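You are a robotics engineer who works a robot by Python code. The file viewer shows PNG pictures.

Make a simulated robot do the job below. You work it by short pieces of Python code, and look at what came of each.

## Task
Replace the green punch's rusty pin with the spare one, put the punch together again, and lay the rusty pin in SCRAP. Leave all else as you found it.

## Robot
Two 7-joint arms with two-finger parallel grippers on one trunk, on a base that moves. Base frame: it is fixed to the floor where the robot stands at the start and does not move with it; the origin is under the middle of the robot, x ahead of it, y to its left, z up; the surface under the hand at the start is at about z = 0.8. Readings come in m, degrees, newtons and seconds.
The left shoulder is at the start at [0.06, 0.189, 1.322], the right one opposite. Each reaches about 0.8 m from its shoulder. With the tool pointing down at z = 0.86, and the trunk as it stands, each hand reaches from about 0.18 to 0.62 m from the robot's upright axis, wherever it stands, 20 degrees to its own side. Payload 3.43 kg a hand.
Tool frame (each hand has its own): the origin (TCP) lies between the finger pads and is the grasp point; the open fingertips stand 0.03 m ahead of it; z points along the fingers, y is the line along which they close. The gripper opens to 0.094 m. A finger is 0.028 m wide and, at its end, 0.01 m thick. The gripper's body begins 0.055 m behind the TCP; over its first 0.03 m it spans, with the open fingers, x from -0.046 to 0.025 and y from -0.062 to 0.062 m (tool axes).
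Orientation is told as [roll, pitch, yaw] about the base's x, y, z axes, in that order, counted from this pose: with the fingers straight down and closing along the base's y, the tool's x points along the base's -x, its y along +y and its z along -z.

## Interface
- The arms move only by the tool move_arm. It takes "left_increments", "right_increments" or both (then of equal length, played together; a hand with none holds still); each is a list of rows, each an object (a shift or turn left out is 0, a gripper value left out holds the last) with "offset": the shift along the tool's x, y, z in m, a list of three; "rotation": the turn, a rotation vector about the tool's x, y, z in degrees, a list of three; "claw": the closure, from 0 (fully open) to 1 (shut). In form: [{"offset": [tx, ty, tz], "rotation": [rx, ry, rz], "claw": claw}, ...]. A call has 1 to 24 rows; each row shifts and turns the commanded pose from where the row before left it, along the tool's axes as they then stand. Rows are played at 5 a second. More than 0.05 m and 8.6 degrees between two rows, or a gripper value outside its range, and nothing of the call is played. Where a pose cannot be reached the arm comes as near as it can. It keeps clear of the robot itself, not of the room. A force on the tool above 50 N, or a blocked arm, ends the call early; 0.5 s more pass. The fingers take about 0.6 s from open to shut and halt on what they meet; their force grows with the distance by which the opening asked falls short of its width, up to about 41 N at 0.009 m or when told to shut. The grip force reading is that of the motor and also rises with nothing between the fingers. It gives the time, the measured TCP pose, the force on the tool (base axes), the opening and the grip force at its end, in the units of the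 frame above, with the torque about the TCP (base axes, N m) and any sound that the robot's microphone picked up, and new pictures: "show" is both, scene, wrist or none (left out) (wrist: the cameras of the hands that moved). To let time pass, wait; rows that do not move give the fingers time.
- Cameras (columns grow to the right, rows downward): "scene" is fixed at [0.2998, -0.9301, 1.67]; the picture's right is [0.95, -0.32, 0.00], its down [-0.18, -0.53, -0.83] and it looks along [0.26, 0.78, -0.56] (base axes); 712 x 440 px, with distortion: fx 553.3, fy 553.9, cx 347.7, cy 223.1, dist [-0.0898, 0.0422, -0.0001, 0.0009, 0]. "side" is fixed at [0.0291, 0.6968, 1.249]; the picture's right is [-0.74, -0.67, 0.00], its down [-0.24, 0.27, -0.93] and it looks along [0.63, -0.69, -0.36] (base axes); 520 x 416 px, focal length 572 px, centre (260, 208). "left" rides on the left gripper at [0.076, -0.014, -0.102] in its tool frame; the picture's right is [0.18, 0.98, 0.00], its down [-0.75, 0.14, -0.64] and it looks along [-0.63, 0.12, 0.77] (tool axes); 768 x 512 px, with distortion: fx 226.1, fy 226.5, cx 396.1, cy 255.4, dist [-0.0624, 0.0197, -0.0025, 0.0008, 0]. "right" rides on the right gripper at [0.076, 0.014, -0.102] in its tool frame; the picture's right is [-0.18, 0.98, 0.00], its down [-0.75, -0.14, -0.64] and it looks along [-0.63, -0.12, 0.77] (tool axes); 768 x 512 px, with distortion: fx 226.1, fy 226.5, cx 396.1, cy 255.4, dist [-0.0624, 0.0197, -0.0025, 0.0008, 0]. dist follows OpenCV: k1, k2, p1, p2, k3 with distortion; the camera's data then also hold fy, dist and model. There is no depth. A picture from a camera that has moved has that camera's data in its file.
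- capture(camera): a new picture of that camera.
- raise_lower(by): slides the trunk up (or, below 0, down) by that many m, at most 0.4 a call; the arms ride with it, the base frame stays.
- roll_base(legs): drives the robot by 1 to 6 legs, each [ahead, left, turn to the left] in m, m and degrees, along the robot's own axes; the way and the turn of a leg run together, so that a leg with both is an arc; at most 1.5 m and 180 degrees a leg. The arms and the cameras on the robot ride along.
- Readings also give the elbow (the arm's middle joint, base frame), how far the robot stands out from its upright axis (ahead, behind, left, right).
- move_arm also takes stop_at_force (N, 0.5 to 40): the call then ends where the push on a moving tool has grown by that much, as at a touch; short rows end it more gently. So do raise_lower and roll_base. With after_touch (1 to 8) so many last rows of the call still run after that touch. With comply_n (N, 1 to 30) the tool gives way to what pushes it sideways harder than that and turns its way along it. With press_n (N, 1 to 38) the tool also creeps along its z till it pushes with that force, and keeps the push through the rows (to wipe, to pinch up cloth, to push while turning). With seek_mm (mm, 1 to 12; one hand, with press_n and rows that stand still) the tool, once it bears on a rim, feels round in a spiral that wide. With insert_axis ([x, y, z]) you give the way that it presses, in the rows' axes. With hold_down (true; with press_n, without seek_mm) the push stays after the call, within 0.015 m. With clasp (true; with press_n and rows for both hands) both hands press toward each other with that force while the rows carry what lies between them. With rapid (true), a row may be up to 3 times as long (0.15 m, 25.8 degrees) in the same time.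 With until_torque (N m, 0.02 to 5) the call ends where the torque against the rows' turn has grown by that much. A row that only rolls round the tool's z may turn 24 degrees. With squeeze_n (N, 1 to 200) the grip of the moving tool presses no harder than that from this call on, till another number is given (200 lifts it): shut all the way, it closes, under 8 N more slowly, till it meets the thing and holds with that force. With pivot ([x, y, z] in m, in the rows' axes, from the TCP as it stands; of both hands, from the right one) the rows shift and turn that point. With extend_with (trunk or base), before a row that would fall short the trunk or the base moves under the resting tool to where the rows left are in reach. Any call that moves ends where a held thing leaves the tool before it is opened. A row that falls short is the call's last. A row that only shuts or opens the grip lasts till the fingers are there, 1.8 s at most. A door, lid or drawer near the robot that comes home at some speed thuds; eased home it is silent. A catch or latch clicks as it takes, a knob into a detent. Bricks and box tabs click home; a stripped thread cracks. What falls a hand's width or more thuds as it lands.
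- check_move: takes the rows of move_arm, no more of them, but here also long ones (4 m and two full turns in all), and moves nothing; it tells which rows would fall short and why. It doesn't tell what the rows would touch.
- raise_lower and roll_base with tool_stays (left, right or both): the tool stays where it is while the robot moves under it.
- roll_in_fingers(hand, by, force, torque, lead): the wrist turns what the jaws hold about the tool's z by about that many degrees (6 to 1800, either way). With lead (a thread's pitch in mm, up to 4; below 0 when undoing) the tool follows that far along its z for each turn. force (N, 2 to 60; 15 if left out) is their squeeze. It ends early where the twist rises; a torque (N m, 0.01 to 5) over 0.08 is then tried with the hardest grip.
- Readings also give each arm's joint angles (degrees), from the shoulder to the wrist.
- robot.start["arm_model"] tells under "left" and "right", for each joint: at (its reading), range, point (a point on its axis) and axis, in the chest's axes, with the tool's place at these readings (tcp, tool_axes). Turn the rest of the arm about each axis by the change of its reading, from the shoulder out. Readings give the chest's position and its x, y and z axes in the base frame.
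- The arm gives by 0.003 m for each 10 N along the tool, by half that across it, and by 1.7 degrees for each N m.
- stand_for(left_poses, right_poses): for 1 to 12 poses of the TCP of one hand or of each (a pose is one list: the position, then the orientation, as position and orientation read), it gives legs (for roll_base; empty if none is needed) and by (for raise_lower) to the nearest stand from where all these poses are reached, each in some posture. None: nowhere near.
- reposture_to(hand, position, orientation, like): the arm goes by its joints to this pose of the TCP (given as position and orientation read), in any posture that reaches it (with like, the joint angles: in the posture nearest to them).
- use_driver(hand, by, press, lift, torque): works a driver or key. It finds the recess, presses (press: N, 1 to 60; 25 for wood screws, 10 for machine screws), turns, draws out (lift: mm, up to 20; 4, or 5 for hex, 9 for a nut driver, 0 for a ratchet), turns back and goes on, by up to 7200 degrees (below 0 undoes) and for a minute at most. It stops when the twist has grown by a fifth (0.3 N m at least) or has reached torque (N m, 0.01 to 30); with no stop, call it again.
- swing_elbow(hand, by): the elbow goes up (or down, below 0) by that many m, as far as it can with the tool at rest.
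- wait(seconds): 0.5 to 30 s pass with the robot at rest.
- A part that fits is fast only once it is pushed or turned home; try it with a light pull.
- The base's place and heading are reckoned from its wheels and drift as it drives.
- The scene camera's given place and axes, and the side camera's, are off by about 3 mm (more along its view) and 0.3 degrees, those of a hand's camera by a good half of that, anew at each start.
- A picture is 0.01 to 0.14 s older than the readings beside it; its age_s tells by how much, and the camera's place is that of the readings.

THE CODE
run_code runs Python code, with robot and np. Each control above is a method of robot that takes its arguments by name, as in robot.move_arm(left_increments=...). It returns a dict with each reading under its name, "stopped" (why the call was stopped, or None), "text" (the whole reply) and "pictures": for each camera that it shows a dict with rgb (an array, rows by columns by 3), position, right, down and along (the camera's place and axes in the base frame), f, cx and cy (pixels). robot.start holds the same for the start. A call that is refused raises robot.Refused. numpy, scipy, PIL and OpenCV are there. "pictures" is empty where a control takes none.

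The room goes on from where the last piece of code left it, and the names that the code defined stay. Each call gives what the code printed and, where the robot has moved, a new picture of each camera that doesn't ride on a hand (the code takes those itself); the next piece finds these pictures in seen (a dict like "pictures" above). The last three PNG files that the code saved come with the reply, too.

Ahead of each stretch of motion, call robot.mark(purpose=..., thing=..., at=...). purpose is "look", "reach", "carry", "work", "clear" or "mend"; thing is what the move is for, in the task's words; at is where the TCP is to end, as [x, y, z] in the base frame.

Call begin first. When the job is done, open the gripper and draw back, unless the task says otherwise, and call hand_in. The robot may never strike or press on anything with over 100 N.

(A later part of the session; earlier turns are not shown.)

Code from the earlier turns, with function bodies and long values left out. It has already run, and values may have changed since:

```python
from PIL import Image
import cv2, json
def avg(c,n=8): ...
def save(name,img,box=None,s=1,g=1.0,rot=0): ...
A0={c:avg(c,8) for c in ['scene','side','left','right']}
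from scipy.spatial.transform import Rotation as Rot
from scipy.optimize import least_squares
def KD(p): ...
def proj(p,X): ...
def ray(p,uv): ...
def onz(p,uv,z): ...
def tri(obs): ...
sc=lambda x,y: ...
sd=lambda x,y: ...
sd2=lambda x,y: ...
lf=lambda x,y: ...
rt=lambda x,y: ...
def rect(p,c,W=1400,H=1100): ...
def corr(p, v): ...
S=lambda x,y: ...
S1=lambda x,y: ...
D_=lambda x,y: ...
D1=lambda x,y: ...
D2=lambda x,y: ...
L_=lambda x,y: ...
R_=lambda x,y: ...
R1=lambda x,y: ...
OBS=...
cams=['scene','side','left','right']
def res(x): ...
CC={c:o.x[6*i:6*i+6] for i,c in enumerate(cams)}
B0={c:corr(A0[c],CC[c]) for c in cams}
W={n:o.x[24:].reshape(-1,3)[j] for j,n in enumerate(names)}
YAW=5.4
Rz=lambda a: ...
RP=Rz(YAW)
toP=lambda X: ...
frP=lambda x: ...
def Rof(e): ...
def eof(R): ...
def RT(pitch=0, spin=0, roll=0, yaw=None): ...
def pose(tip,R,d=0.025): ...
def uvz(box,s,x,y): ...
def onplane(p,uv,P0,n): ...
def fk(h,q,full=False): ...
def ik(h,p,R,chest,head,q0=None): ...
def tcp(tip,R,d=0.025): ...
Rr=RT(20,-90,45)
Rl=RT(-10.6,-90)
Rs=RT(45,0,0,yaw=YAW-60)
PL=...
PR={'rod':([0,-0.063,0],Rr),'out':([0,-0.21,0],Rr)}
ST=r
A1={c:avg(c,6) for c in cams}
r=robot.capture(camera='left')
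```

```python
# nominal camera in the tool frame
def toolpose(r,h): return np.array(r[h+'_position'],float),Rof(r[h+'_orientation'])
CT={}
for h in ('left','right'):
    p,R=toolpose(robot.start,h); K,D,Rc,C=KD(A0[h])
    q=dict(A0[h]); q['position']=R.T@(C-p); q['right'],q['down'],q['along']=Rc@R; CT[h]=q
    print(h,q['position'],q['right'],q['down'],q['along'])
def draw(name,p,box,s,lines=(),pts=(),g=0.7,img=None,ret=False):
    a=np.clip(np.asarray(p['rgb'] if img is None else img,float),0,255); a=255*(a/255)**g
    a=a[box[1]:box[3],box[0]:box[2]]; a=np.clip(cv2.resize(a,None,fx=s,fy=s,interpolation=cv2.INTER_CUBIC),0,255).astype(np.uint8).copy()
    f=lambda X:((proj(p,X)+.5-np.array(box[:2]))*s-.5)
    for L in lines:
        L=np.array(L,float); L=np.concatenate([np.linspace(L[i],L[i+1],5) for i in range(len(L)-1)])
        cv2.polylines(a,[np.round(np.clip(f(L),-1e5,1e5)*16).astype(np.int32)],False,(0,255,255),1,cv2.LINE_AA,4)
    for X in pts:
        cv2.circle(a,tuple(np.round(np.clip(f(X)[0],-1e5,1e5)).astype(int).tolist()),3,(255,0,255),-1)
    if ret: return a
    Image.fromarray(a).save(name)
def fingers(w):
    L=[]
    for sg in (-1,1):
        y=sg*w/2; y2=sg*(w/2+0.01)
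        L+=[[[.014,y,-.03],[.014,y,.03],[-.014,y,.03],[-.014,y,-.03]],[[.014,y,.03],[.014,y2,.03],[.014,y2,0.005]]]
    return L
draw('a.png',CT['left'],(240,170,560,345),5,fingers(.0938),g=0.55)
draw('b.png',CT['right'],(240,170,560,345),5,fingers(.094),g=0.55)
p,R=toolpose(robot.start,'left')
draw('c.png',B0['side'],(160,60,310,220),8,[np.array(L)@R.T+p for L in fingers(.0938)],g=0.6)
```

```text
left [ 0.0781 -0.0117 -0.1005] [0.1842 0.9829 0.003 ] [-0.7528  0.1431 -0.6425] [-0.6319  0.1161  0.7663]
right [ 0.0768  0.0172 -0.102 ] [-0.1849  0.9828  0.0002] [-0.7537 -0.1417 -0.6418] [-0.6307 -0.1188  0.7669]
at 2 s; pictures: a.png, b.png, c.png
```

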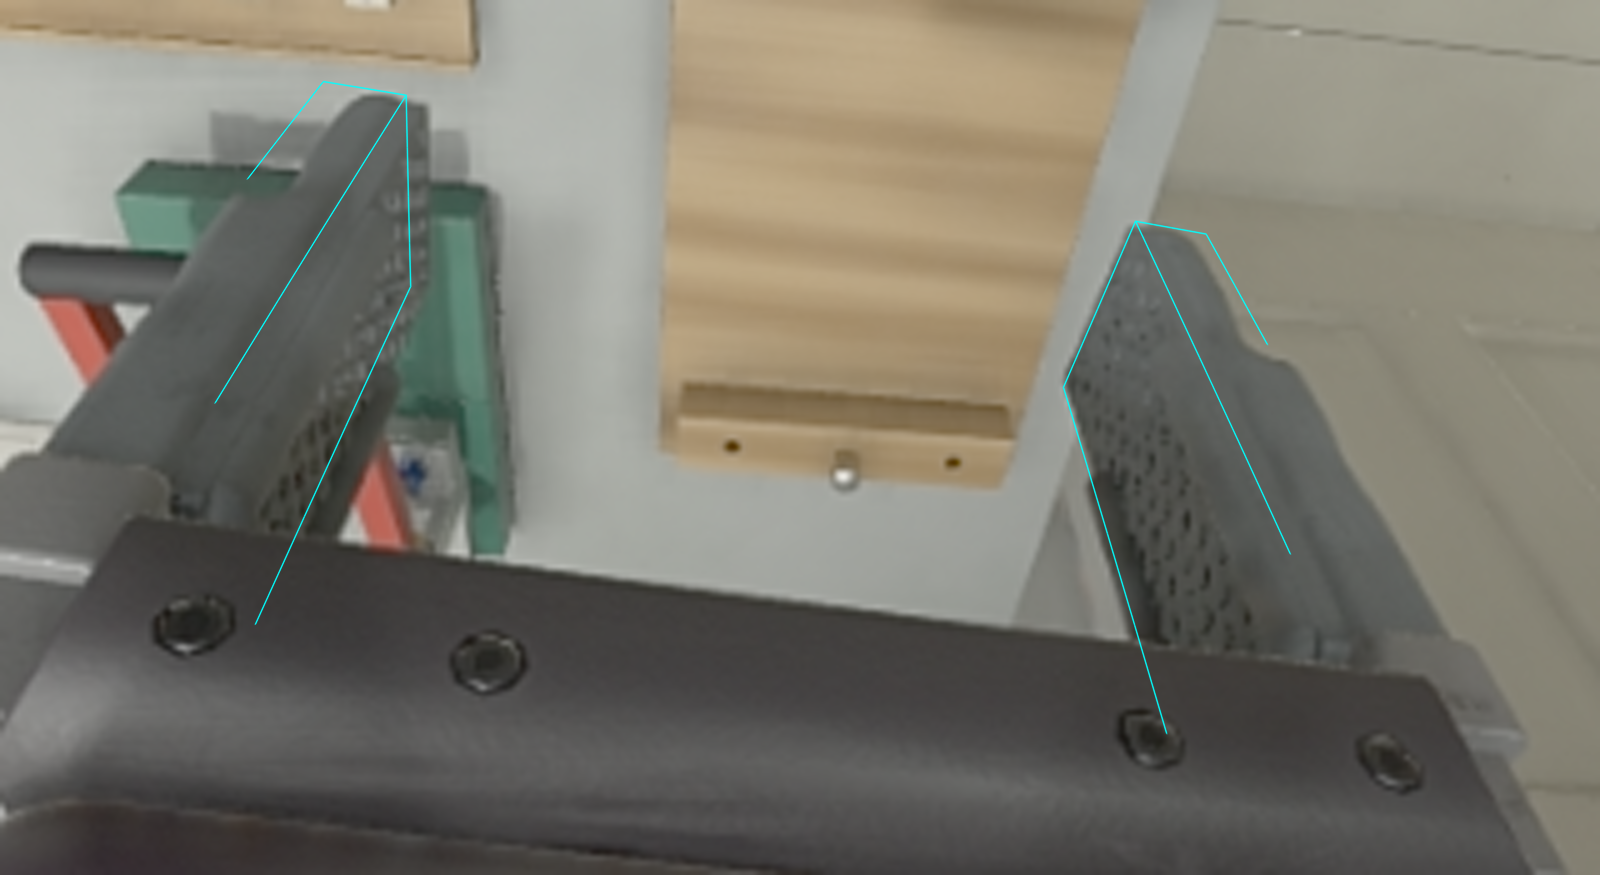

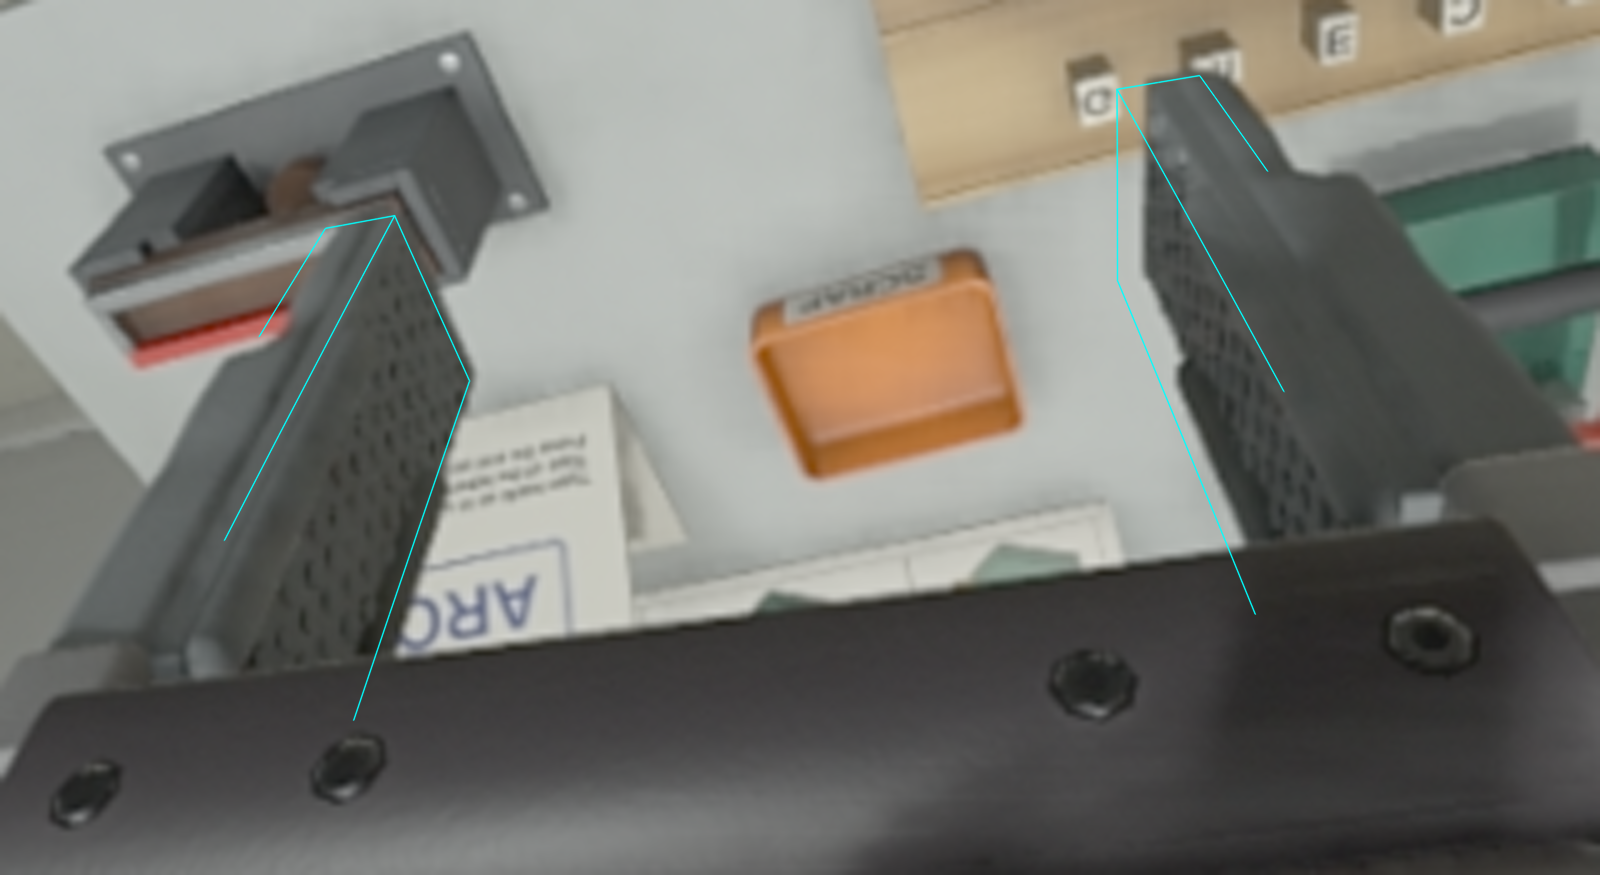

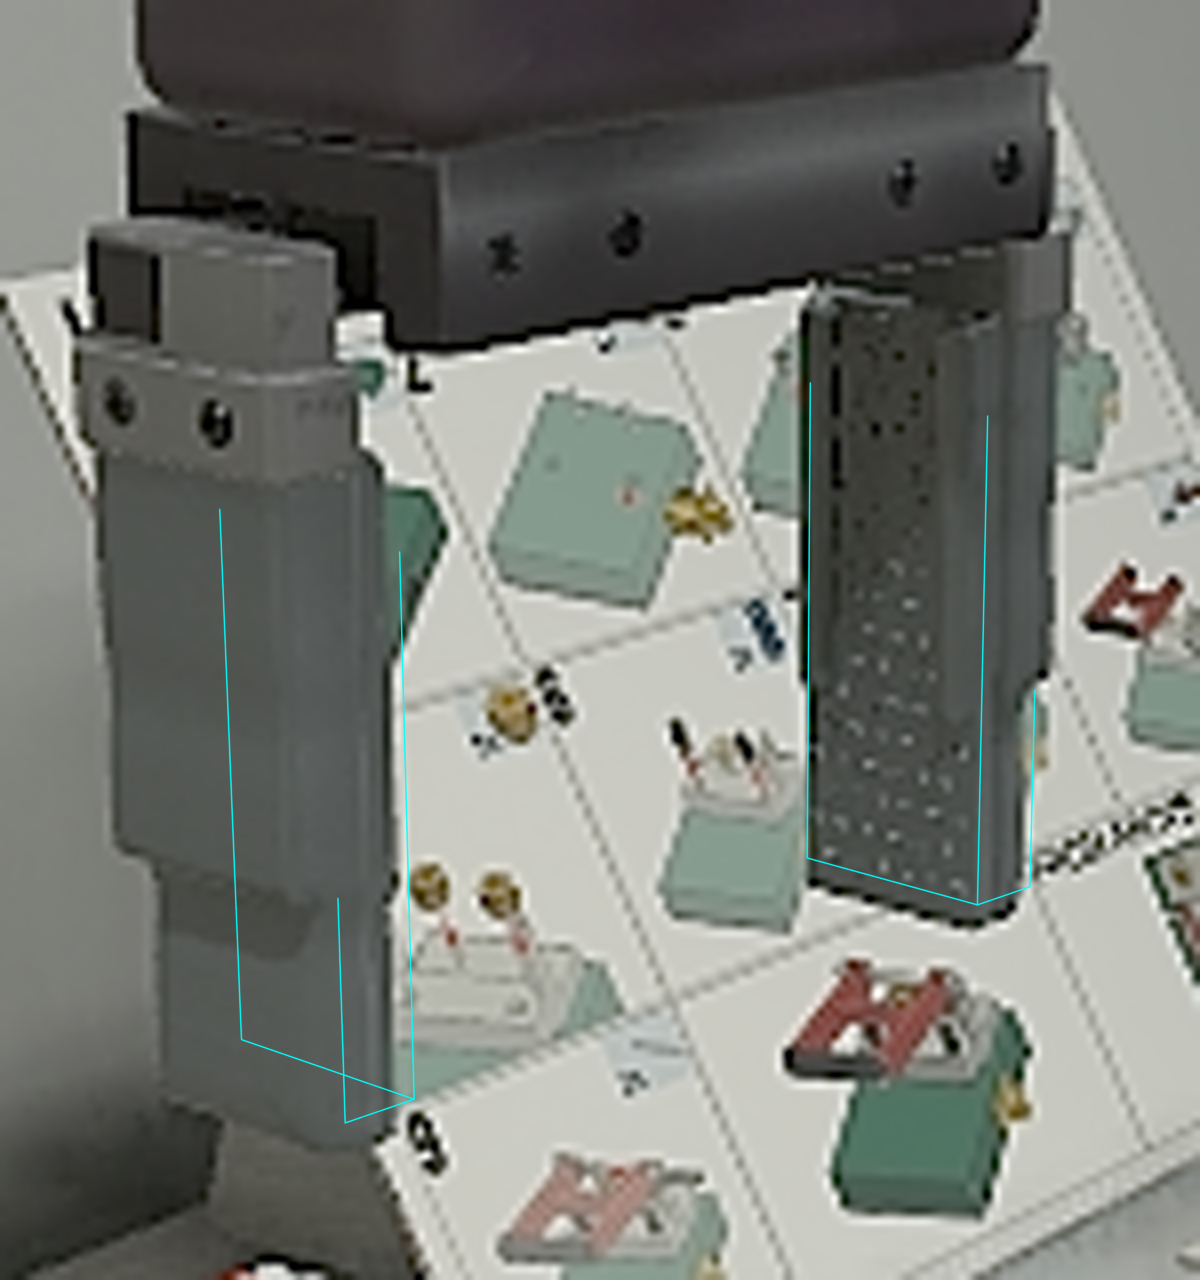

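```python
for h in ('left','right'):
    p,R=toolpose(ST,h); K,D,Rc,C=KD(A1[h]); print(h,R.T@(C-p),(Rc@R).ravel())
VIEW={'scene':('scene',A0['scene'],0),'side':('side',A0['side'],0),'left':('left',A0['left'],0),'right':('right',A0['right'],0),'L1':('left',A1['left'],1),'R1':('right',A1['right'],1)}
def add(view,box,s,d):
    for n,(x,y) in d.items():
        OBS.setdefault(n,[]); OBS[n]=[o for o in OBS[n] if o[0]!=view]+[(view,uvz(box,s,x,y))]
OBS['bnlt']=[o for o in OBS['bnlt'] if o[0]!='left']
add('left',(240,170),5,{'bnlt':(470,217),'bnlb':(488,187),'bnrt':(116,192),'bnrb':(149,160),'holeL':(953,463),'holeR':(732,446),'rackNLt':(1013,439),'rackNRt':(677,415)})
add('L1',(140,105),9,{'rodL':(1115,713),'xNR':(180,201),'xFR':(258,313),'xNL':(672,246),'xFL':(727,353),'nutR':(757,766),'nutL':(1026,785),'bflt':(1327,853)})
add('L1',(315,130),10,{'holeR':(275,269),'holeL':(886,323),'spare':(575,332),'rackNRt':(118,160),'rackNLt':(1050,240)})
add('L1',(0,0),2,{'bnrt':(305,119),'bnlb':(540,145),'hanL':(367,71)})
add('R1',(425,65),8,{'rodL':(927,1028),'rodR':(265,1192),'xNR':(434,846),'xFR':(432,921),'xNL':(818,749),'xFL':(805,828),'bnrt':(108,461),'bnrb':(90,437),'hanR':(316,350)})
add('R1',(0,0),2,{'A':(1026,37),'C':(954,64),'E':(888,89),'G':(761,135),'scr1':(429,131),'scr2':(488,228),'holeL':(1326,253),'holeR':(1187,291),'spare':(1271,277),'postBL':(820,418),'cardBL':(560,346),'tabNR':(47,121)})
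add('scene',(270,180),10,{'xNL':(478,338),'xFL':(537,333),'xNR':(570,468),'xFR':(626,461)})
add('side',(105,200),8,{'xNR':(922,220),'xFR':(848,211),'xNL':(693,336),'xFL':(620,327)})
for n in ['trayFL','trayNL','trayNR','trayFR']: OBS.pop(n,None)
# tool-frame features: screws (xs,+-y1/y2,zs), fingertip pad corners
TF={'left':{'s':[(194,624),(488,662),(1151,739),(1390,762)],'f':[(428,103),(428,283),(1131,224),(1064,383)]},
    'right':{'s':[(86,793),(348,768),(1093,683),(1430,639)],'f':[(396,213),(472,380),(1147,78),(1144,272)]}}
SIDE_T={'s':[(1007,163),(903,182),(626,233),(503,255)],'f':[(975,928),(808,885)]}
def handpose(h,p):
    K,D,Rc,C=KD(p); K,D,Rt,Ct=KD(CT[h]); R=Rc.T@Rt; return C-R@Ct,R
def moved(p,dR,dt,c):
    K,D,Rc,C=KD(p); q=dict(p); q['position']=dR@(C-c)+c+dt; q['right'],q['down'],q['along']=Rc@dR.T; return q
sig={'scene':[.003,.003,.008]+[np.radians(.3)]*3,'side':[.003,.003,.008]+[np.radians(.3)]*3,'left':[.002,.002,.005]+[np.radians(.2)]*3,'right':[.002,.002,.005]+[np.radians(.2)]*3}
from scipy.sparse import lil_matrix
def BA(verbose=True,show=None):
    global CC,BV,W,TS
    names=[n for n in OBS if len(OBS[n])>=2]; hv=[v for v in VIEW if VIEW[v][0] in ('left','right')]
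    X0=np.array([tri([(VIEW[c][1],uv) for c,uv in OBS[n]])[0] for n in names])
    byv={v:([j for j,n in enumerate(names) for c,uv in OBS[n] if c==v],np.array([uv for n in names for c,uv in OBS[n] if c==v])) for v in VIEW}
    n0=24+6+6+6*len(hv)
    def build(x):
        cc={c:x[6*i:6*i+6] for i,c in enumerate(cams)}; od=x[24:30]; vs={}
        for v,(c,p,ep) in VIEW.items():
            q=corr(p,cc[c])
            if v in hv:
                e=x[36+6*hv.index(v):42+6*hv.index(v)]; q=moved(q,Rot.from_rotvec(e[3:]).as_matrix(),e[:3],q['position'])
            if ep==0: q=moved(q,Rot.from_rotvec(od[3:]).as_matrix(),od[:3],np.array([.2,.1,0]))
            vs[v]=q
        return cc,vs
    def res(x):
        cc,vs=build(x); X=x[n0:].reshape(-1,3); xs,y1,y2,zs,fx,fz=x[30:36]
        r=[cc[c]/sig[c] for c in cams]+[x[24:30]/[.005,.005,.0005,.0005,.0005,.008],(x[36:n0].reshape(-1,6)/([.0007]*3+[np.radians(.12)]*3)).ravel(),[(xs-.025)/.002,(fx-.014)/.0005,(fz-.03)/.0005]]
        Sx=np.array([[xs,-y2,zs],[xs,-y1,zs],[xs,y1,zs],[xs,y2,zs]]); Fx=np.array([[fx,-.047,fz],[-fx,-.047,fz],[fx,.047,fz],[-fx,.047,fz]])
        for h in TF:
            q=corr(CT[h],cc[h])
            r.append(((proj(q,Sx)-[uvz((240,170),5,*a) for a in TF[h]['s']])/.5).ravel())
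            r.append(((proj(q,Fx)-[uvz((240,170),5,*a) for a in TF[h]['f']])/.6).ravel())
        p,R=handpose('left',A0['left']); q=corr(A0['side'],cc['side']); p=p+x[36:39]
        r.append(((proj(q,Sx@R.T+p)-[uvz((160,60),8,*a) for a in SIDE_T['s']])/.6).ravel())
        r.append(((proj(q,Fx[:2]@R.T+p)-[uvz((160,60),8,*a) for a in SIDE_T['f']])/.8).ravel())
        for v,(j,uv) in byv.items():
            if len(j): r.append(((proj(vs[v],X[j])-uv)/.35).ravel())
        return np.concatenate(r)
    x0=np.r_[np.zeros(n0),X0.ravel()]; x0[30:36]=[.025,.022,.04,-.065,.014,.03]
    o=least_squares(res,x0,x_scale=1e-3,loss='soft_l1',max_nfev=40)
    CC,BV=build(o.x); W.update({n:o.x[n0:].reshape(-1,3)[j] for j,n in enumerate(names)}); TS=o.x[30:36]
    if verbose:
        for c in cams: print(c,CC[c][:3]*1e3,np.degrees(CC[c][3:]))
        print('odo',o.x[24:27]*1e3,np.degrees(o.x[27:30]),'tool',TS,'cost',o.cost,len(o.fun))
        for i,v in enumerate(hv): print(v,o.x[36+6*i:39+6*i]*1e3,np.degrees(o.x[39+6*i:42+6*i]))
        k=24+6+6*len(hv)+3; print('toolres',o.fun[k:k+44].round(1))
        for n in (show or names): print(n,W[n],toP(W[n]),[(c,np.round(proj(BV[c],W[n])[0]-uv,1).tolist()) for c,uv in OBS[n] if np.abs(proj(BV[c],W[n])[0]-uv).max()>.5])
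BA()
for h in ('left','right'): print(corr(CT[h],CC[h])['position'])
```

```text
left [ 0.0777 -0.012  -0.1018] [ 0.1838  0.983   0.0004 -0.7542  0.1413 -0.6413 -0.6304  0.1176  0.7673]
right [ 0.0746  0.0148 -0.103 ] [-0.1828  0.9831  0.0001 -0.7537 -0.1401 -0.6422 -0.6313 -0.1175  0.7666]
scene [-1.4159  0.0902  4.9963] [-0.2938  0.1769  0.0136]
side [-0.5853  1.309  -4.739 ] [0.1231 0.0415 0.1836]
left [-1.6348  0.4176 -5.1066] [ 0.1297 -0.0793 -0.0097]
right [-2.6358  0.0979  4.2279] [ 0.0115 -0.1342 -0.2541]
odo [ 2.4897 -0.6185  0.1835] [0.0013 0.0014 0.0664] tool [ 0.0232  0.0215  0.0391 -0.0614  0.0138  0.03  ] cost 84.77772773239116 395
left [-0.5342 -0.1441  0.1105] [-0.0641 -0.0059 -0.0603]
right [0.8447 0.0237 0.3323] [ 0.0344 -0.0453 -0.0483]
L1 [ 0.2638 -0.183  -0.0646] [-0.0625 -0.0816  0.0184]
R1 [-0.3194  0.1964 -0.2969] [0.0503 0.0249 0.0278]
toolres [-0.   0.  -0.  -0.  -0.4 -0.3 -0.4  0.3  0.5 -0.1  1.1  0.3  1.1  0.1  0.5 -0.3 -0.4  0.6 -0.1  0.   0.2 -0.2 -0.1 -0.2  1.5 -0.5  1.3 -0.4 -0.7  0.1 -0.4
  0.2  0.1  0.4  0.1  0.3  0.2 -0.1  0.1 -0.2  0.  -2.4 -0.1 -2.9]
H [0.3777 0.2054 0.8282] [-0.2947  0.0388 -0.0583] [('left', [-0.6, -0.1])]
I [0.3817 0.1612 0.8281] [-0.2949 -0.0056 -0.0584] []
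P [0.3858 0.1182 0.8279] [-0.2949 -0.0487 -0.0586] []
R [0.3898 0.074  0.828 ] [-0.295  -0.0931 -0.0585] []
V [0.3943 0.0301 0.8286] [-0.2947 -0.1373 -0.0579] []
A [0.4513 0.2124 0.8283] [-0.2208  0.0388 -0.0582] []
C [0.4554 0.1685 0.8273] [-0.2209 -0.0053 -0.0592] [('left', [-0.6, -0.0])]
E [0.4595 0.1249 0.8277] [-0.2209 -0.049  -0.0588] []
G [0.4677 0.0371 0.8278] [-0.2209 -0.1372 -0.0587] []
bnrt [0.5518 0.1112 0.8252] [-0.1303 -0.0714 -0.0613] []
bnlt [0.5386 0.2491 0.8253] [-0.1304  0.0672 -0.0612] []
spare [0.6255 0.4168 0.8479] [-0.0281  0.226  -0.0386] [('left', [0.1, 0.5]), ('R1', [0.1, 0.5])]
holeL [0.6211 0.467  0.8305] [-0.0278  0.2764 -0.056 ] []
holeR [0.6304 0.3673 0.8302] [-0.028   0.1762 -0.0563] []
scr1 [ 0.416  -0.2053  0.803 ] [-0.2953 -0.3736 -0.0835] [('left', [0.1, -0.8])]
scr2 [ 0.4798 -0.1989  0.8037] [-0.2311 -0.3733 -0.0828] [('side', [0.1, -0.6])]
tabNL [0.2821 0.4982 0.7968] [-0.3623  0.3393 -0.0897] []
tabNR [ 0.3744 -0.468   0.7972] [-0.3614 -0.6312 -0.0893] []
postBL [0.705  0.0433 0.8045] [ 0.0159 -0.1534 -0.082 ] [('right', [-0.8, -0.3])]
postTL [0.8559 0.0603 1.0625] [ 0.1677 -0.1506  0.176 ] []
cardBL [ 0.5819 -0.1892  0.8032] [-0.1286 -0.3732 -0.0833] [('scene', [-0.5, 0.3]), ('left', [0.6, 0.9])]
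cardTL [ 0.6643 -0.1832  0.9394] [-0.046  -0.3751  0.0529] [('side', [-1.1, 0.3])]
boardNR [0.3363 0.3055 0.8024] [-0.3265  0.1424 -0.0841] [('left', [-0.2, 1.1])]
boardNL [0.319  0.4732 0.8028] [-0.328   0.311  -0.0837] [('scene', [-0.8, 0.1])]
rodL [0.6717 0.2606 0.8875] [0.0032 0.0661 0.001 ] []
rodR [0.6847 0.1254 0.8882] [ 0.0034 -0.0697  0.0017] [('scene', [-0.1, 0.9])]
hanR [0.5253 0.1302 0.9172] [-0.1549 -0.0499  0.0307] [('side', [-0.0, -0.5])]
hanL [0.5163 0.2264 0.9169] [-0.1548  0.0467  0.0304] [('scene', [-0.7, -0.5]), ('side', [-0.0, -0.6]), ('right', [-0.7, -0.4])]
bnrb [0.5521 0.1118 0.7963] [-0.1299 -0.0708 -0.0902] []
bnlb [0.5393 0.2502 0.7969] [-0.1297  0.0682 -0.0896] []
rackNLt [0.6042 0.4898 0.8291] [-0.0425  0.3006 -0.0574] []
rackNRt [0.619  0.3407 0.8278] [-0.0418  0.1508 -0.0587] []
xNR [0.6087 0.1533 0.9053] [-0.0697 -0.0348  0.0188] [('side', [-0.5, -0.1])]
xFR [0.6238 0.1548 0.903 ] [-0.0546 -0.0348  0.0165] [('scene', [0.6, 0.1]), ('side', [1.2, 0.0])]
xNL [0.603  0.2194 0.9053] [-0.0691  0.0316  0.0188] [('side', [-2.6, -0.0])]
xFL [0.6178 0.2207 0.9026] [-0.0542  0.0315  0.0161] [('side', [-0.8, 0.1])]
[ 0.0807 -0.0139 -0.1047]
[ 0.0746  0.0141 -0.0988]
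at 2 s; pictures: none, as the robot has not moved
```

```python
O=(W['rodL']+W['rodR'])/2; print(O)
for a,b in [('rodL','rodR'),('bnlt','bnrt'),('holeL','holeR'),('xNL','xNR'),('hanL','hanR'),('H','V'),('tabNL','tabNR')]:
    d=W[a]-W[b]; print(a,np.degrees(np.arctan2(-d[0],d[1])).round(2),np.linalg.norm(d).round(4))
def pv(view,uv,v): return toP(onplane(BV[view],uv,frP([0,v,0]),RP[:,1]))
def pz(view,uv,z): return toP(onz(BV[view],uv,O[2]+z))
def pu(view,uv,u): return toP(onplane(BV[view],uv,frP([u,0,0]),RP[:,0]))
for q in [(372,333),(950,405),(372,402),(945,477),(432,420),(432,455),(494,455),(470,560),(462,614),(462,683),(358,572),(145,535),(290,590),(352,600)]:
    print(q,pv('side',uvz((105,200),8,*q),0.047),pv('side',uvz((105,200),8,*q),0.04),pv('side',uvz((105,200),8,*q),0.055))
def circ(c,r,ax,n=16):
    t=np.linspace(0,2*np.pi,n+1); a,b={'v':([1,0,0],[0,0,1]),'z':([1,0,0],[0,1,0])}[ax]
    return np.array(c)+r*(np.outer(np.cos(t),a)+np.outer(np.sin(t),b))
def model(ang=11.2,top=0.005,bot=-0.011,hz=-0.003):
    a=np.radians(ang); Lv=lambda s,v,n:[-s*np.cos(a)+n*np.sin(a),v,s*np.sin(a)+n*np.cos(a)]
    L=[]
    for v in (-.047,-.033,.033,.047):
        L+=[[Lv(.01,v,top),Lv(.155,v,top)],[Lv(.01,v,bot),Lv(.155,v,bot)]]
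    for s in (.0595,.0745): L+=[[Lv(s,-.033,top),Lv(s,.033,top)]]
    for sg in (-1,1):
        L+=[circ(Lv(.1607,sg*.048,hz),.009,'v'),circ([0,sg*.068,0],.003,'v'),circ([0,sg*.055,0],.009,'v'),circ([-.024,sg*.04,-.007],.006,'z'),circ([-.024,sg*.04,-.014],.006,'z')]
    return [np.array([frP(x) for x in l]) for l in L]
M=model()
draw('a.png',BV['side'],(125,205,285,295),9,M)
draw('b.png',BV['L1'],(40,0,305,210),6,M)
draw('c.png',BV['R1'],(425,65,565,230),8,M)
```

```text
[0.6782 0.193  0.8879]
rodL 5.48 0.1359
bnlt 5.45 0.1386
holeL 5.29 0.1002
xNL 4.93 0.0664
hanL 5.32 0.0966
H 5.4 0.1761
tabNL 5.45 0.9705
(372, 333) [-0.0083  0.047   0.005 ] [-0.0003  0.04    0.0002] [-0.0174  0.055   0.0105]
(950, 405) [-0.1493  0.047   0.0314] [-0.1432  0.04    0.027 ] [-0.1563  0.055   0.0365]
(372, 402) [-0.0069  0.047  -0.0095] [ 0.0011  0.04   -0.0145] [-0.016   0.055  -0.0038]
(945, 477) [-0.1478  0.047   0.0177] [-0.1418  0.04    0.013 ] [-0.1548  0.055   0.023 ]
(432, 420) [-0.023   0.047  -0.0085] [-0.0152  0.04   -0.0135] [-0.0318  0.055  -0.0028]
(432, 455) [-0.0223  0.047  -0.0159] [-0.0145  0.04   -0.021 ] [-0.0312  0.055  -0.0101]
(494, 455) [-0.0389  0.047  -0.0109] [-0.0314  0.04   -0.0159] [-0.0476  0.055  -0.0052]
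(470, 560) [-0.0307  0.047  -0.0351] [-0.023   0.04   -0.0404] [-0.0394  0.055  -0.029 ]
(462, 614) [-0.0275  0.047  -0.0474] [-0.0198  0.04   -0.0529] [-0.0363  0.055  -0.0411]
(462, 683) [-0.0262  0.047  -0.0625] [-0.0185  0.04   -0.0682] [-0.0351  0.055  -0.056 ]
(358, 572) [ 0.0007  0.047  -0.0476] [ 0.0088  0.04   -0.0531] [-0.0086  0.055  -0.0413]
(145, 535) [ 0.0632  0.047  -0.0593] [ 0.0722  0.04   -0.065 ] [ 0.053   0.055  -0.0528]
(290, 590) [ 0.0208  0.047  -0.0579] [ 0.0292  0.04   -0.0636] [ 0.0112  0.055  -0.0515]
(352, 600) [ 0.003   0.047  -0.0544] [ 0.0111  0.04   -0.06  ] [-0.0063  0.055  -0.0479]
at 2 s; pictures: a.png, b.png, c.png
```

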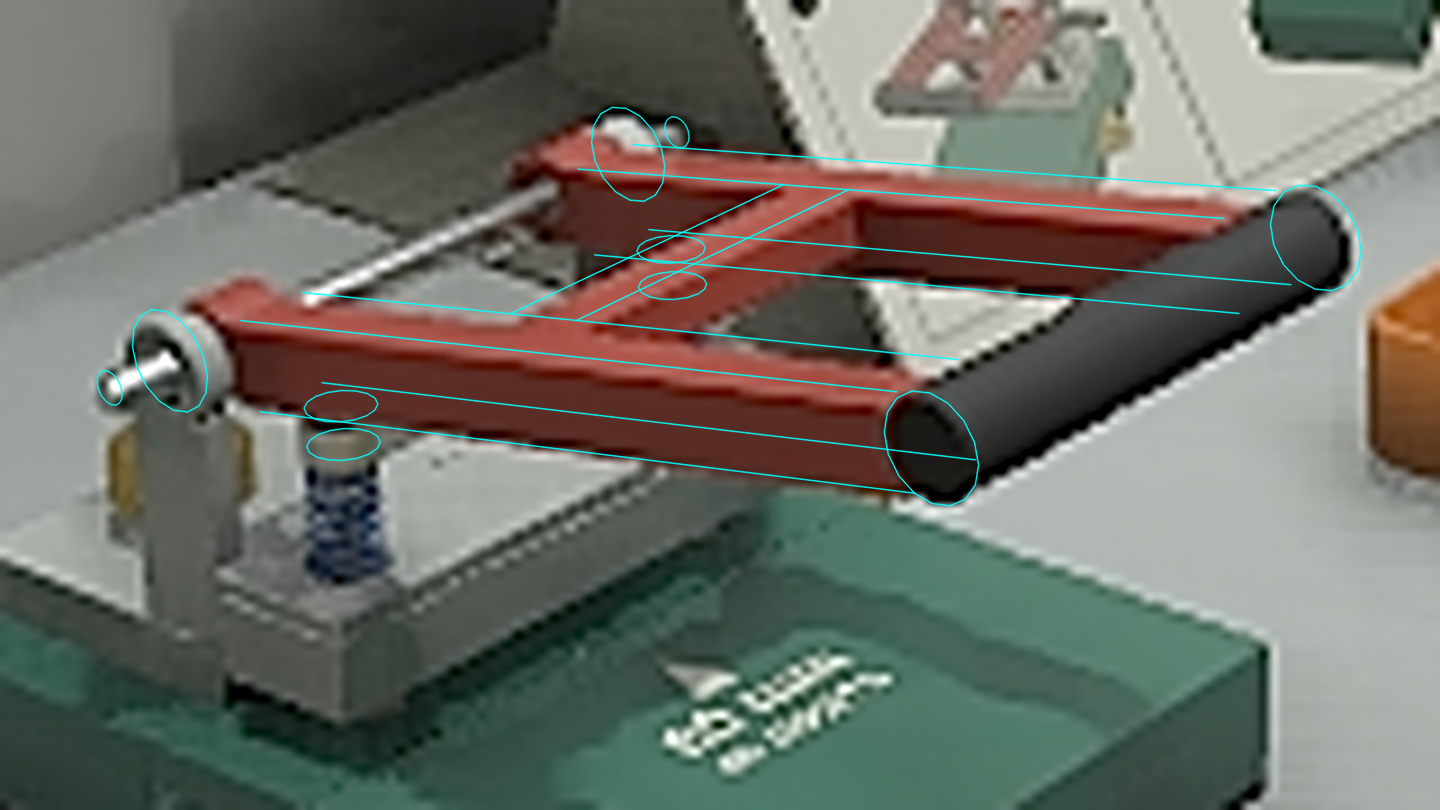

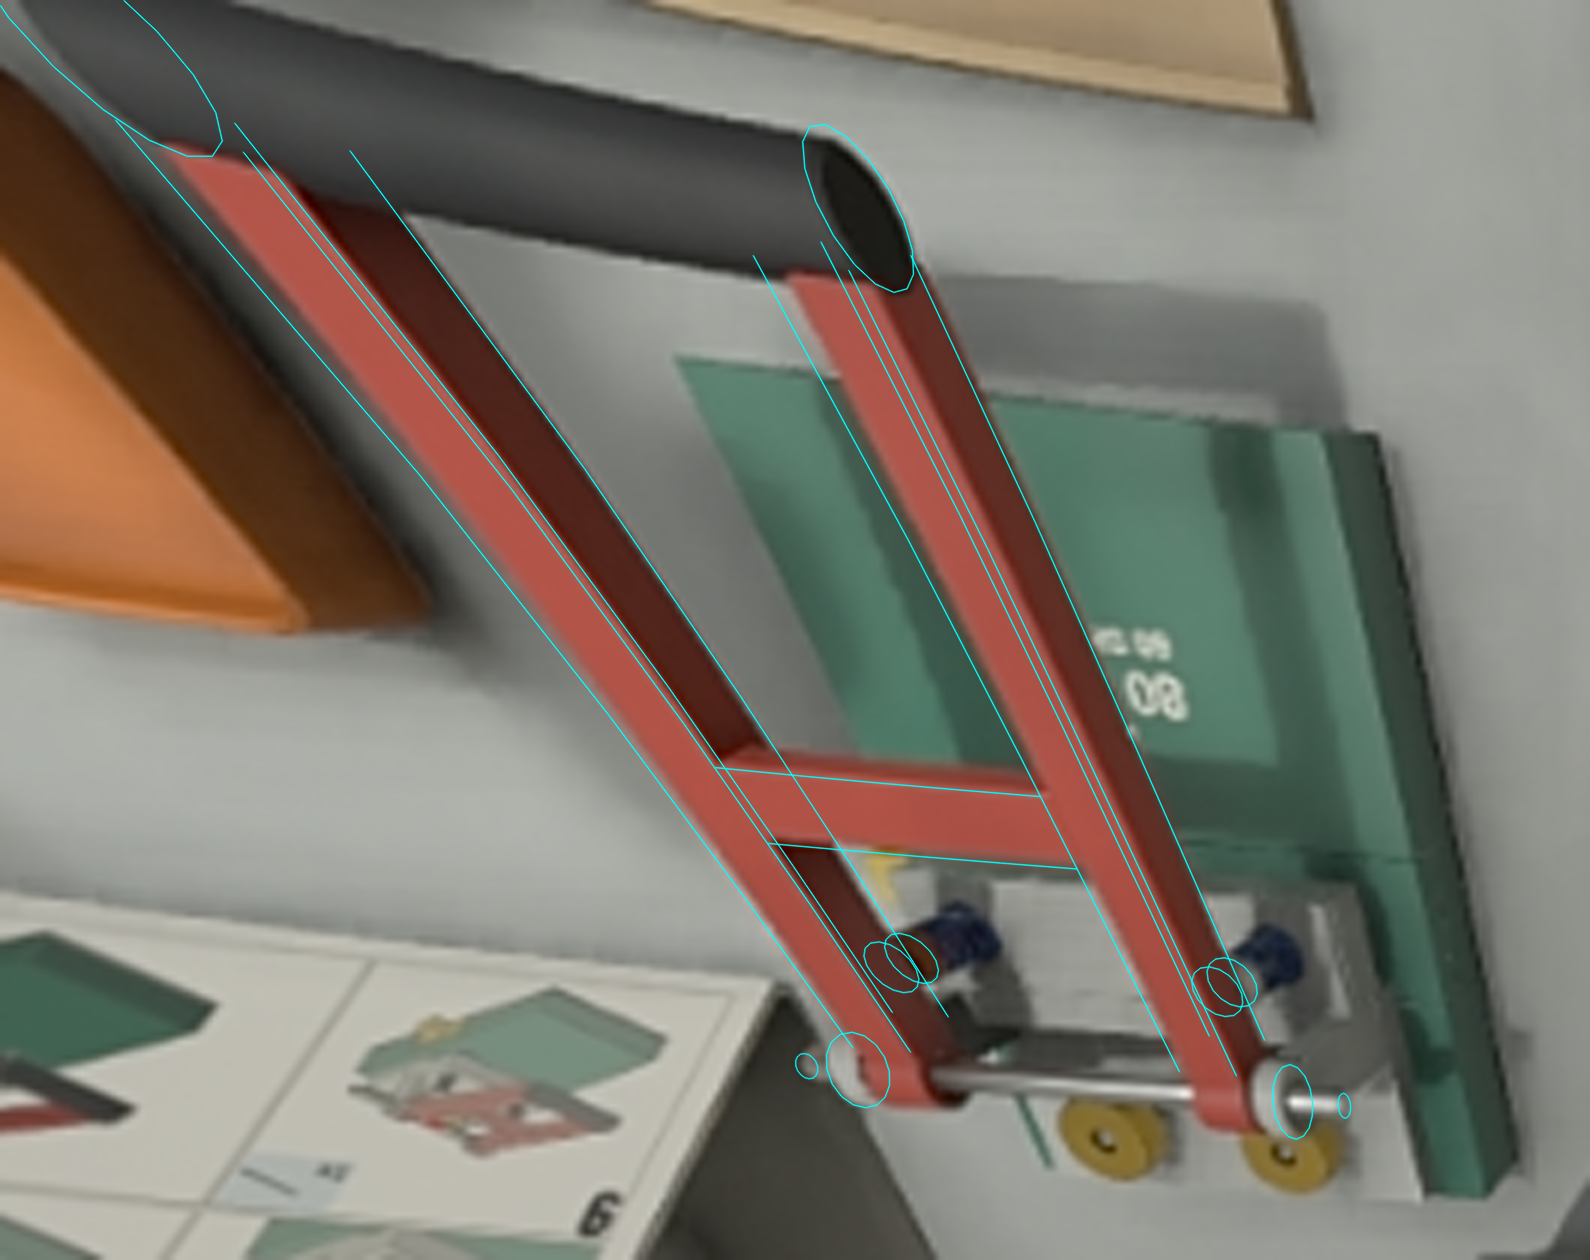

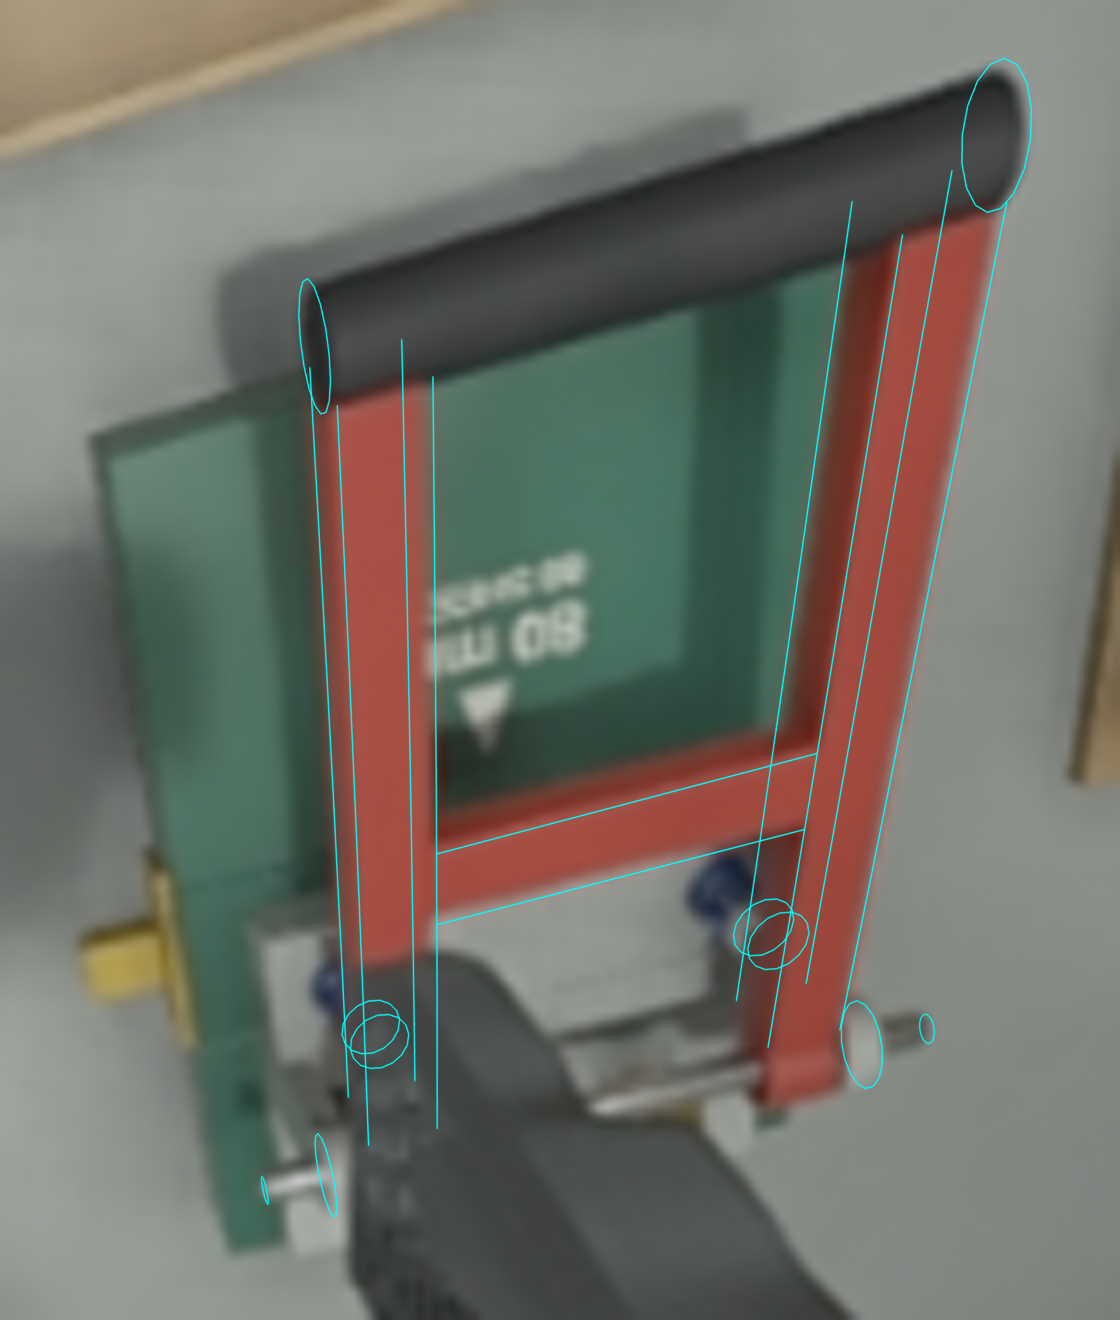

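```python
from scipy.spatial.transform import Slerp
from scipy.interpolate import PchipInterpolator
CTS={h:[] for h in ('left','right')}
def logct(r,h,pic):
    p,R=toolpose(r,h); K,D,Rc,C=KD(pic); Rh=Rc.T@KD(CT[h])[2]
    CTS[h].append((Rh.T@(C-p),Rc@R))
def updct():
    for h in CTS:
        CT[h]['position']=np.mean([a for a,b in CTS[h]],0)
        CT[h]['right'],CT[h]['down'],CT[h]['along']=Rot.from_matrix([b for a,b in CTS[h]]).mean().as_matrix()
for h in CTS: logct(robot.start,h,A0[h]); logct(ST,h,A1[h])
updct()
def now(h): return handpose(h,robot.capture(camera=h)['pictures'][h])
def rows_from(poses,p0,R0_):
    rows=[];p,R=p0,R0_
    for q,Q,c in poses:
        row={'offset':(R.T@(q-p)).tolist(),'rotation':np.degrees(Rot.from_matrix(R.T@Q).as_rotvec()).tolist()}
        if c is not None: row['claw']=float(np.clip(c,0,1))
        rows.append(row); p,R=q,Q
    return rows
def ease(n,k=2):
    w=np.minimum(1,np.minimum(np.arange(1,n+1),np.arange(n,0,-1))/(k+1)); return np.cumsum(w)/w.sum()
def plan(h,wps,n,claw=None,start=None,k=2,ts=None):
    p0,R0_=start or now(h)
    Ps=np.array([p0]+[w[0] for w in wps]); Rs=Rot.from_matrix([R0_]+[w[1] for w in wps])
    if ts is None:
        d=[max(np.linalg.norm(Ps[i+1]-Ps[i])/.05,np.degrees((Rs[i].inv()*Rs[i+1]).magnitude())/8.6,1e-4) for i in range(len(wps))]
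        ts=np.r_[0,np.cumsum(d)]/np.sum(d)
    ts=np.array(ts,float); ts[-1]=1
    s=np.clip(ease(n,k),0,1); P_=PchipInterpolator(ts,Ps@RP)(s)@RP.T; Q=Slerp(ts,Rs)(s).as_matrix()
    cl=[None]*n if claw is None else ([claw]*n if np.isscalar(claw) else list(claw))
    poses=list(zip(P_,Q,cl)); rows=rows_from(poses,p0,R0_)
    print(h,'rows',n,'max step',round(max(np.linalg.norm(r['offset']) for r in rows),4),round(max(np.linalg.norm(r['rotation']) for r in rows),2))
    return rows
def rep(r,hs=('left','right')):
    print('t',r.get('t'),'stopped',r['stopped'])
    known=('t:','left_','right_','trunk','robot x','stands','chest')
    for l in r['text'].split('\n'):
        if not l.startswith(known) or 'mean' in l: print(' >',l)
    for h in hs:
        pic=robot.capture(camera=h)['pictures'][h]; logct(r,h,pic); p,R=handpose(h,pic)
        print(h,'tipP',(toP(p+R[:,2]*.03)*1e3).round(1),'e',eof(RP.T@R).round(2),'F',(np.array(r[h+'_contact_force'])@RP).round(1),'T',(np.array(r[h+'_wrist_torque'])@RP).round(2),'open',r[h+'_opening'],'gf',r[h+'_grasp_force'],'q',r[h+'_joint angles'])
    print('trunk',r['trunk travel left (down, up)'])
ANG=10.8
def Lv(s,v,n,ang=None):
    a=np.radians(ANG if ang is None else ang); return np.array([-s*np.cos(a)+n*np.sin(a),v,s*np.sin(a)+n*np.cos(a)])
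Rl=RT(-ANG,-90); Rr=RT(20,-90,45)
gl=frP(Lv(.067,0,-.008))-Rl[:,2]*.03
gr=frP([0,-.0565,0])-Rr@[.014,0,.03]
prel=gl-Rl[:,2]*.04; prer=gr-Rr[:,2]*.035
rl=plan('left',[(prel-Rl[:,2]*.05+RP[:,1]*.03,RT(-9,-80)),(prel,Rl)],17,claw=.55)
rr=plan('right',[(prer,Rr)],17,claw=.68)
print(robot.check_move(left_increments=rl,right_increments=rr)['text'])
rl2=rows_from([(prel,Rl,None),(gl,Rl,None),(gl,Rl,None)],*now('left'))
rr2=rows_from([(prer,Rr,None),(gr,Rr,None),(gr-RP[:,1]*.135,Rr,None)],*now('right'))
print(robot.check_move(left_increments=rl2,right_increments=rr2)['text'])
```

```text
left rows 17 max step 0.0268 5.67
right rows 17 max step 0.0164 5.88
every row is in reach
every row is in reach
at 2 s; pictures: scene, side
```

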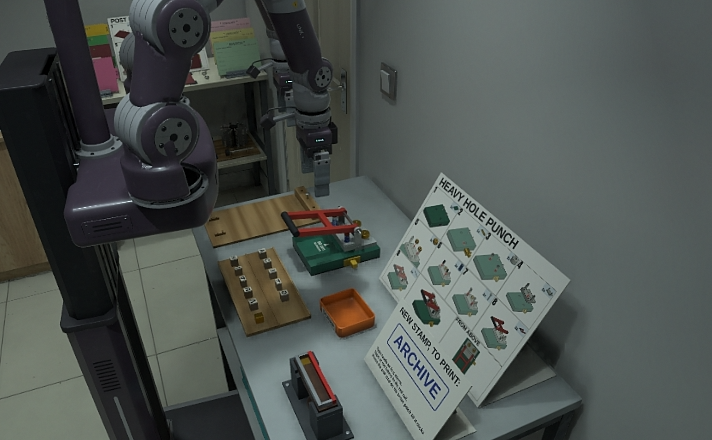

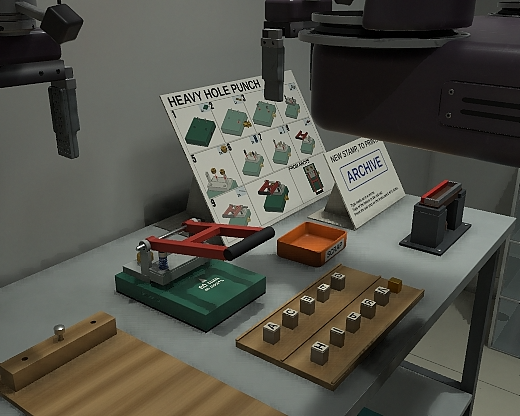

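```python
robot.mark(purpose="reach",thing="green punch's lever and hinge rod",at=gl.tolist())
r=robot.move_arm(left_increments=rl,right_increments=rr)
rep(r)
print('want L',toP(prel+Rl[:,2]*.03)*1e3,eof(RP.T@Rl),'R',toP(prer+Rr[:,2]*.03)*1e3,eof(RP.T@Rr))
A2={c:avg(c,6) for c in cams}
save('a.png',A2['left']['rgb'],(150,0,650,330),s=3,g=0.75)
save('b.png',A2['right']['rgb'],(130,0,630,330),s=3,g=0.75)
```

```text
t 6.7 stopped None
 > left joints allow a turn about the tool's z of: [90.0, -250.0]
 > right joints allow a turn about the tool's z of: [190.0, -190.0]
left tipP [-62.1  -1.   47.5] e [-10.54   0.26 -89.66] F [ 0.1  0.1 -0.4] T [ 0.01 -0.03 -0.02] open 0.0417 gf 0.1 q [-14.7, 54.9, 22.6, 85.1, 7.5, 27.5, -76.3]
right tipP [ -6.8 -90.6  13.1] e [ 26.9   41.57 -71.46] F [ 0.5 -0.2 -0.9] T [ 0.02 -0.02 -0.02] open 0.0301 gf 0.0 q [-2.3, 64.1, 39.7, 65.1, 95.5, 46.1, -12.4]
trunk [-0.894, 0.096]
want L [-59.817    0.      43.9877] [-10.8   0.  -90. ] R [ -5.0787 -91.1482  13.9537] [ 27.2363  41.6411 -71.1183]
at 7 s; pictures: scene, side, a.png, b.png
```

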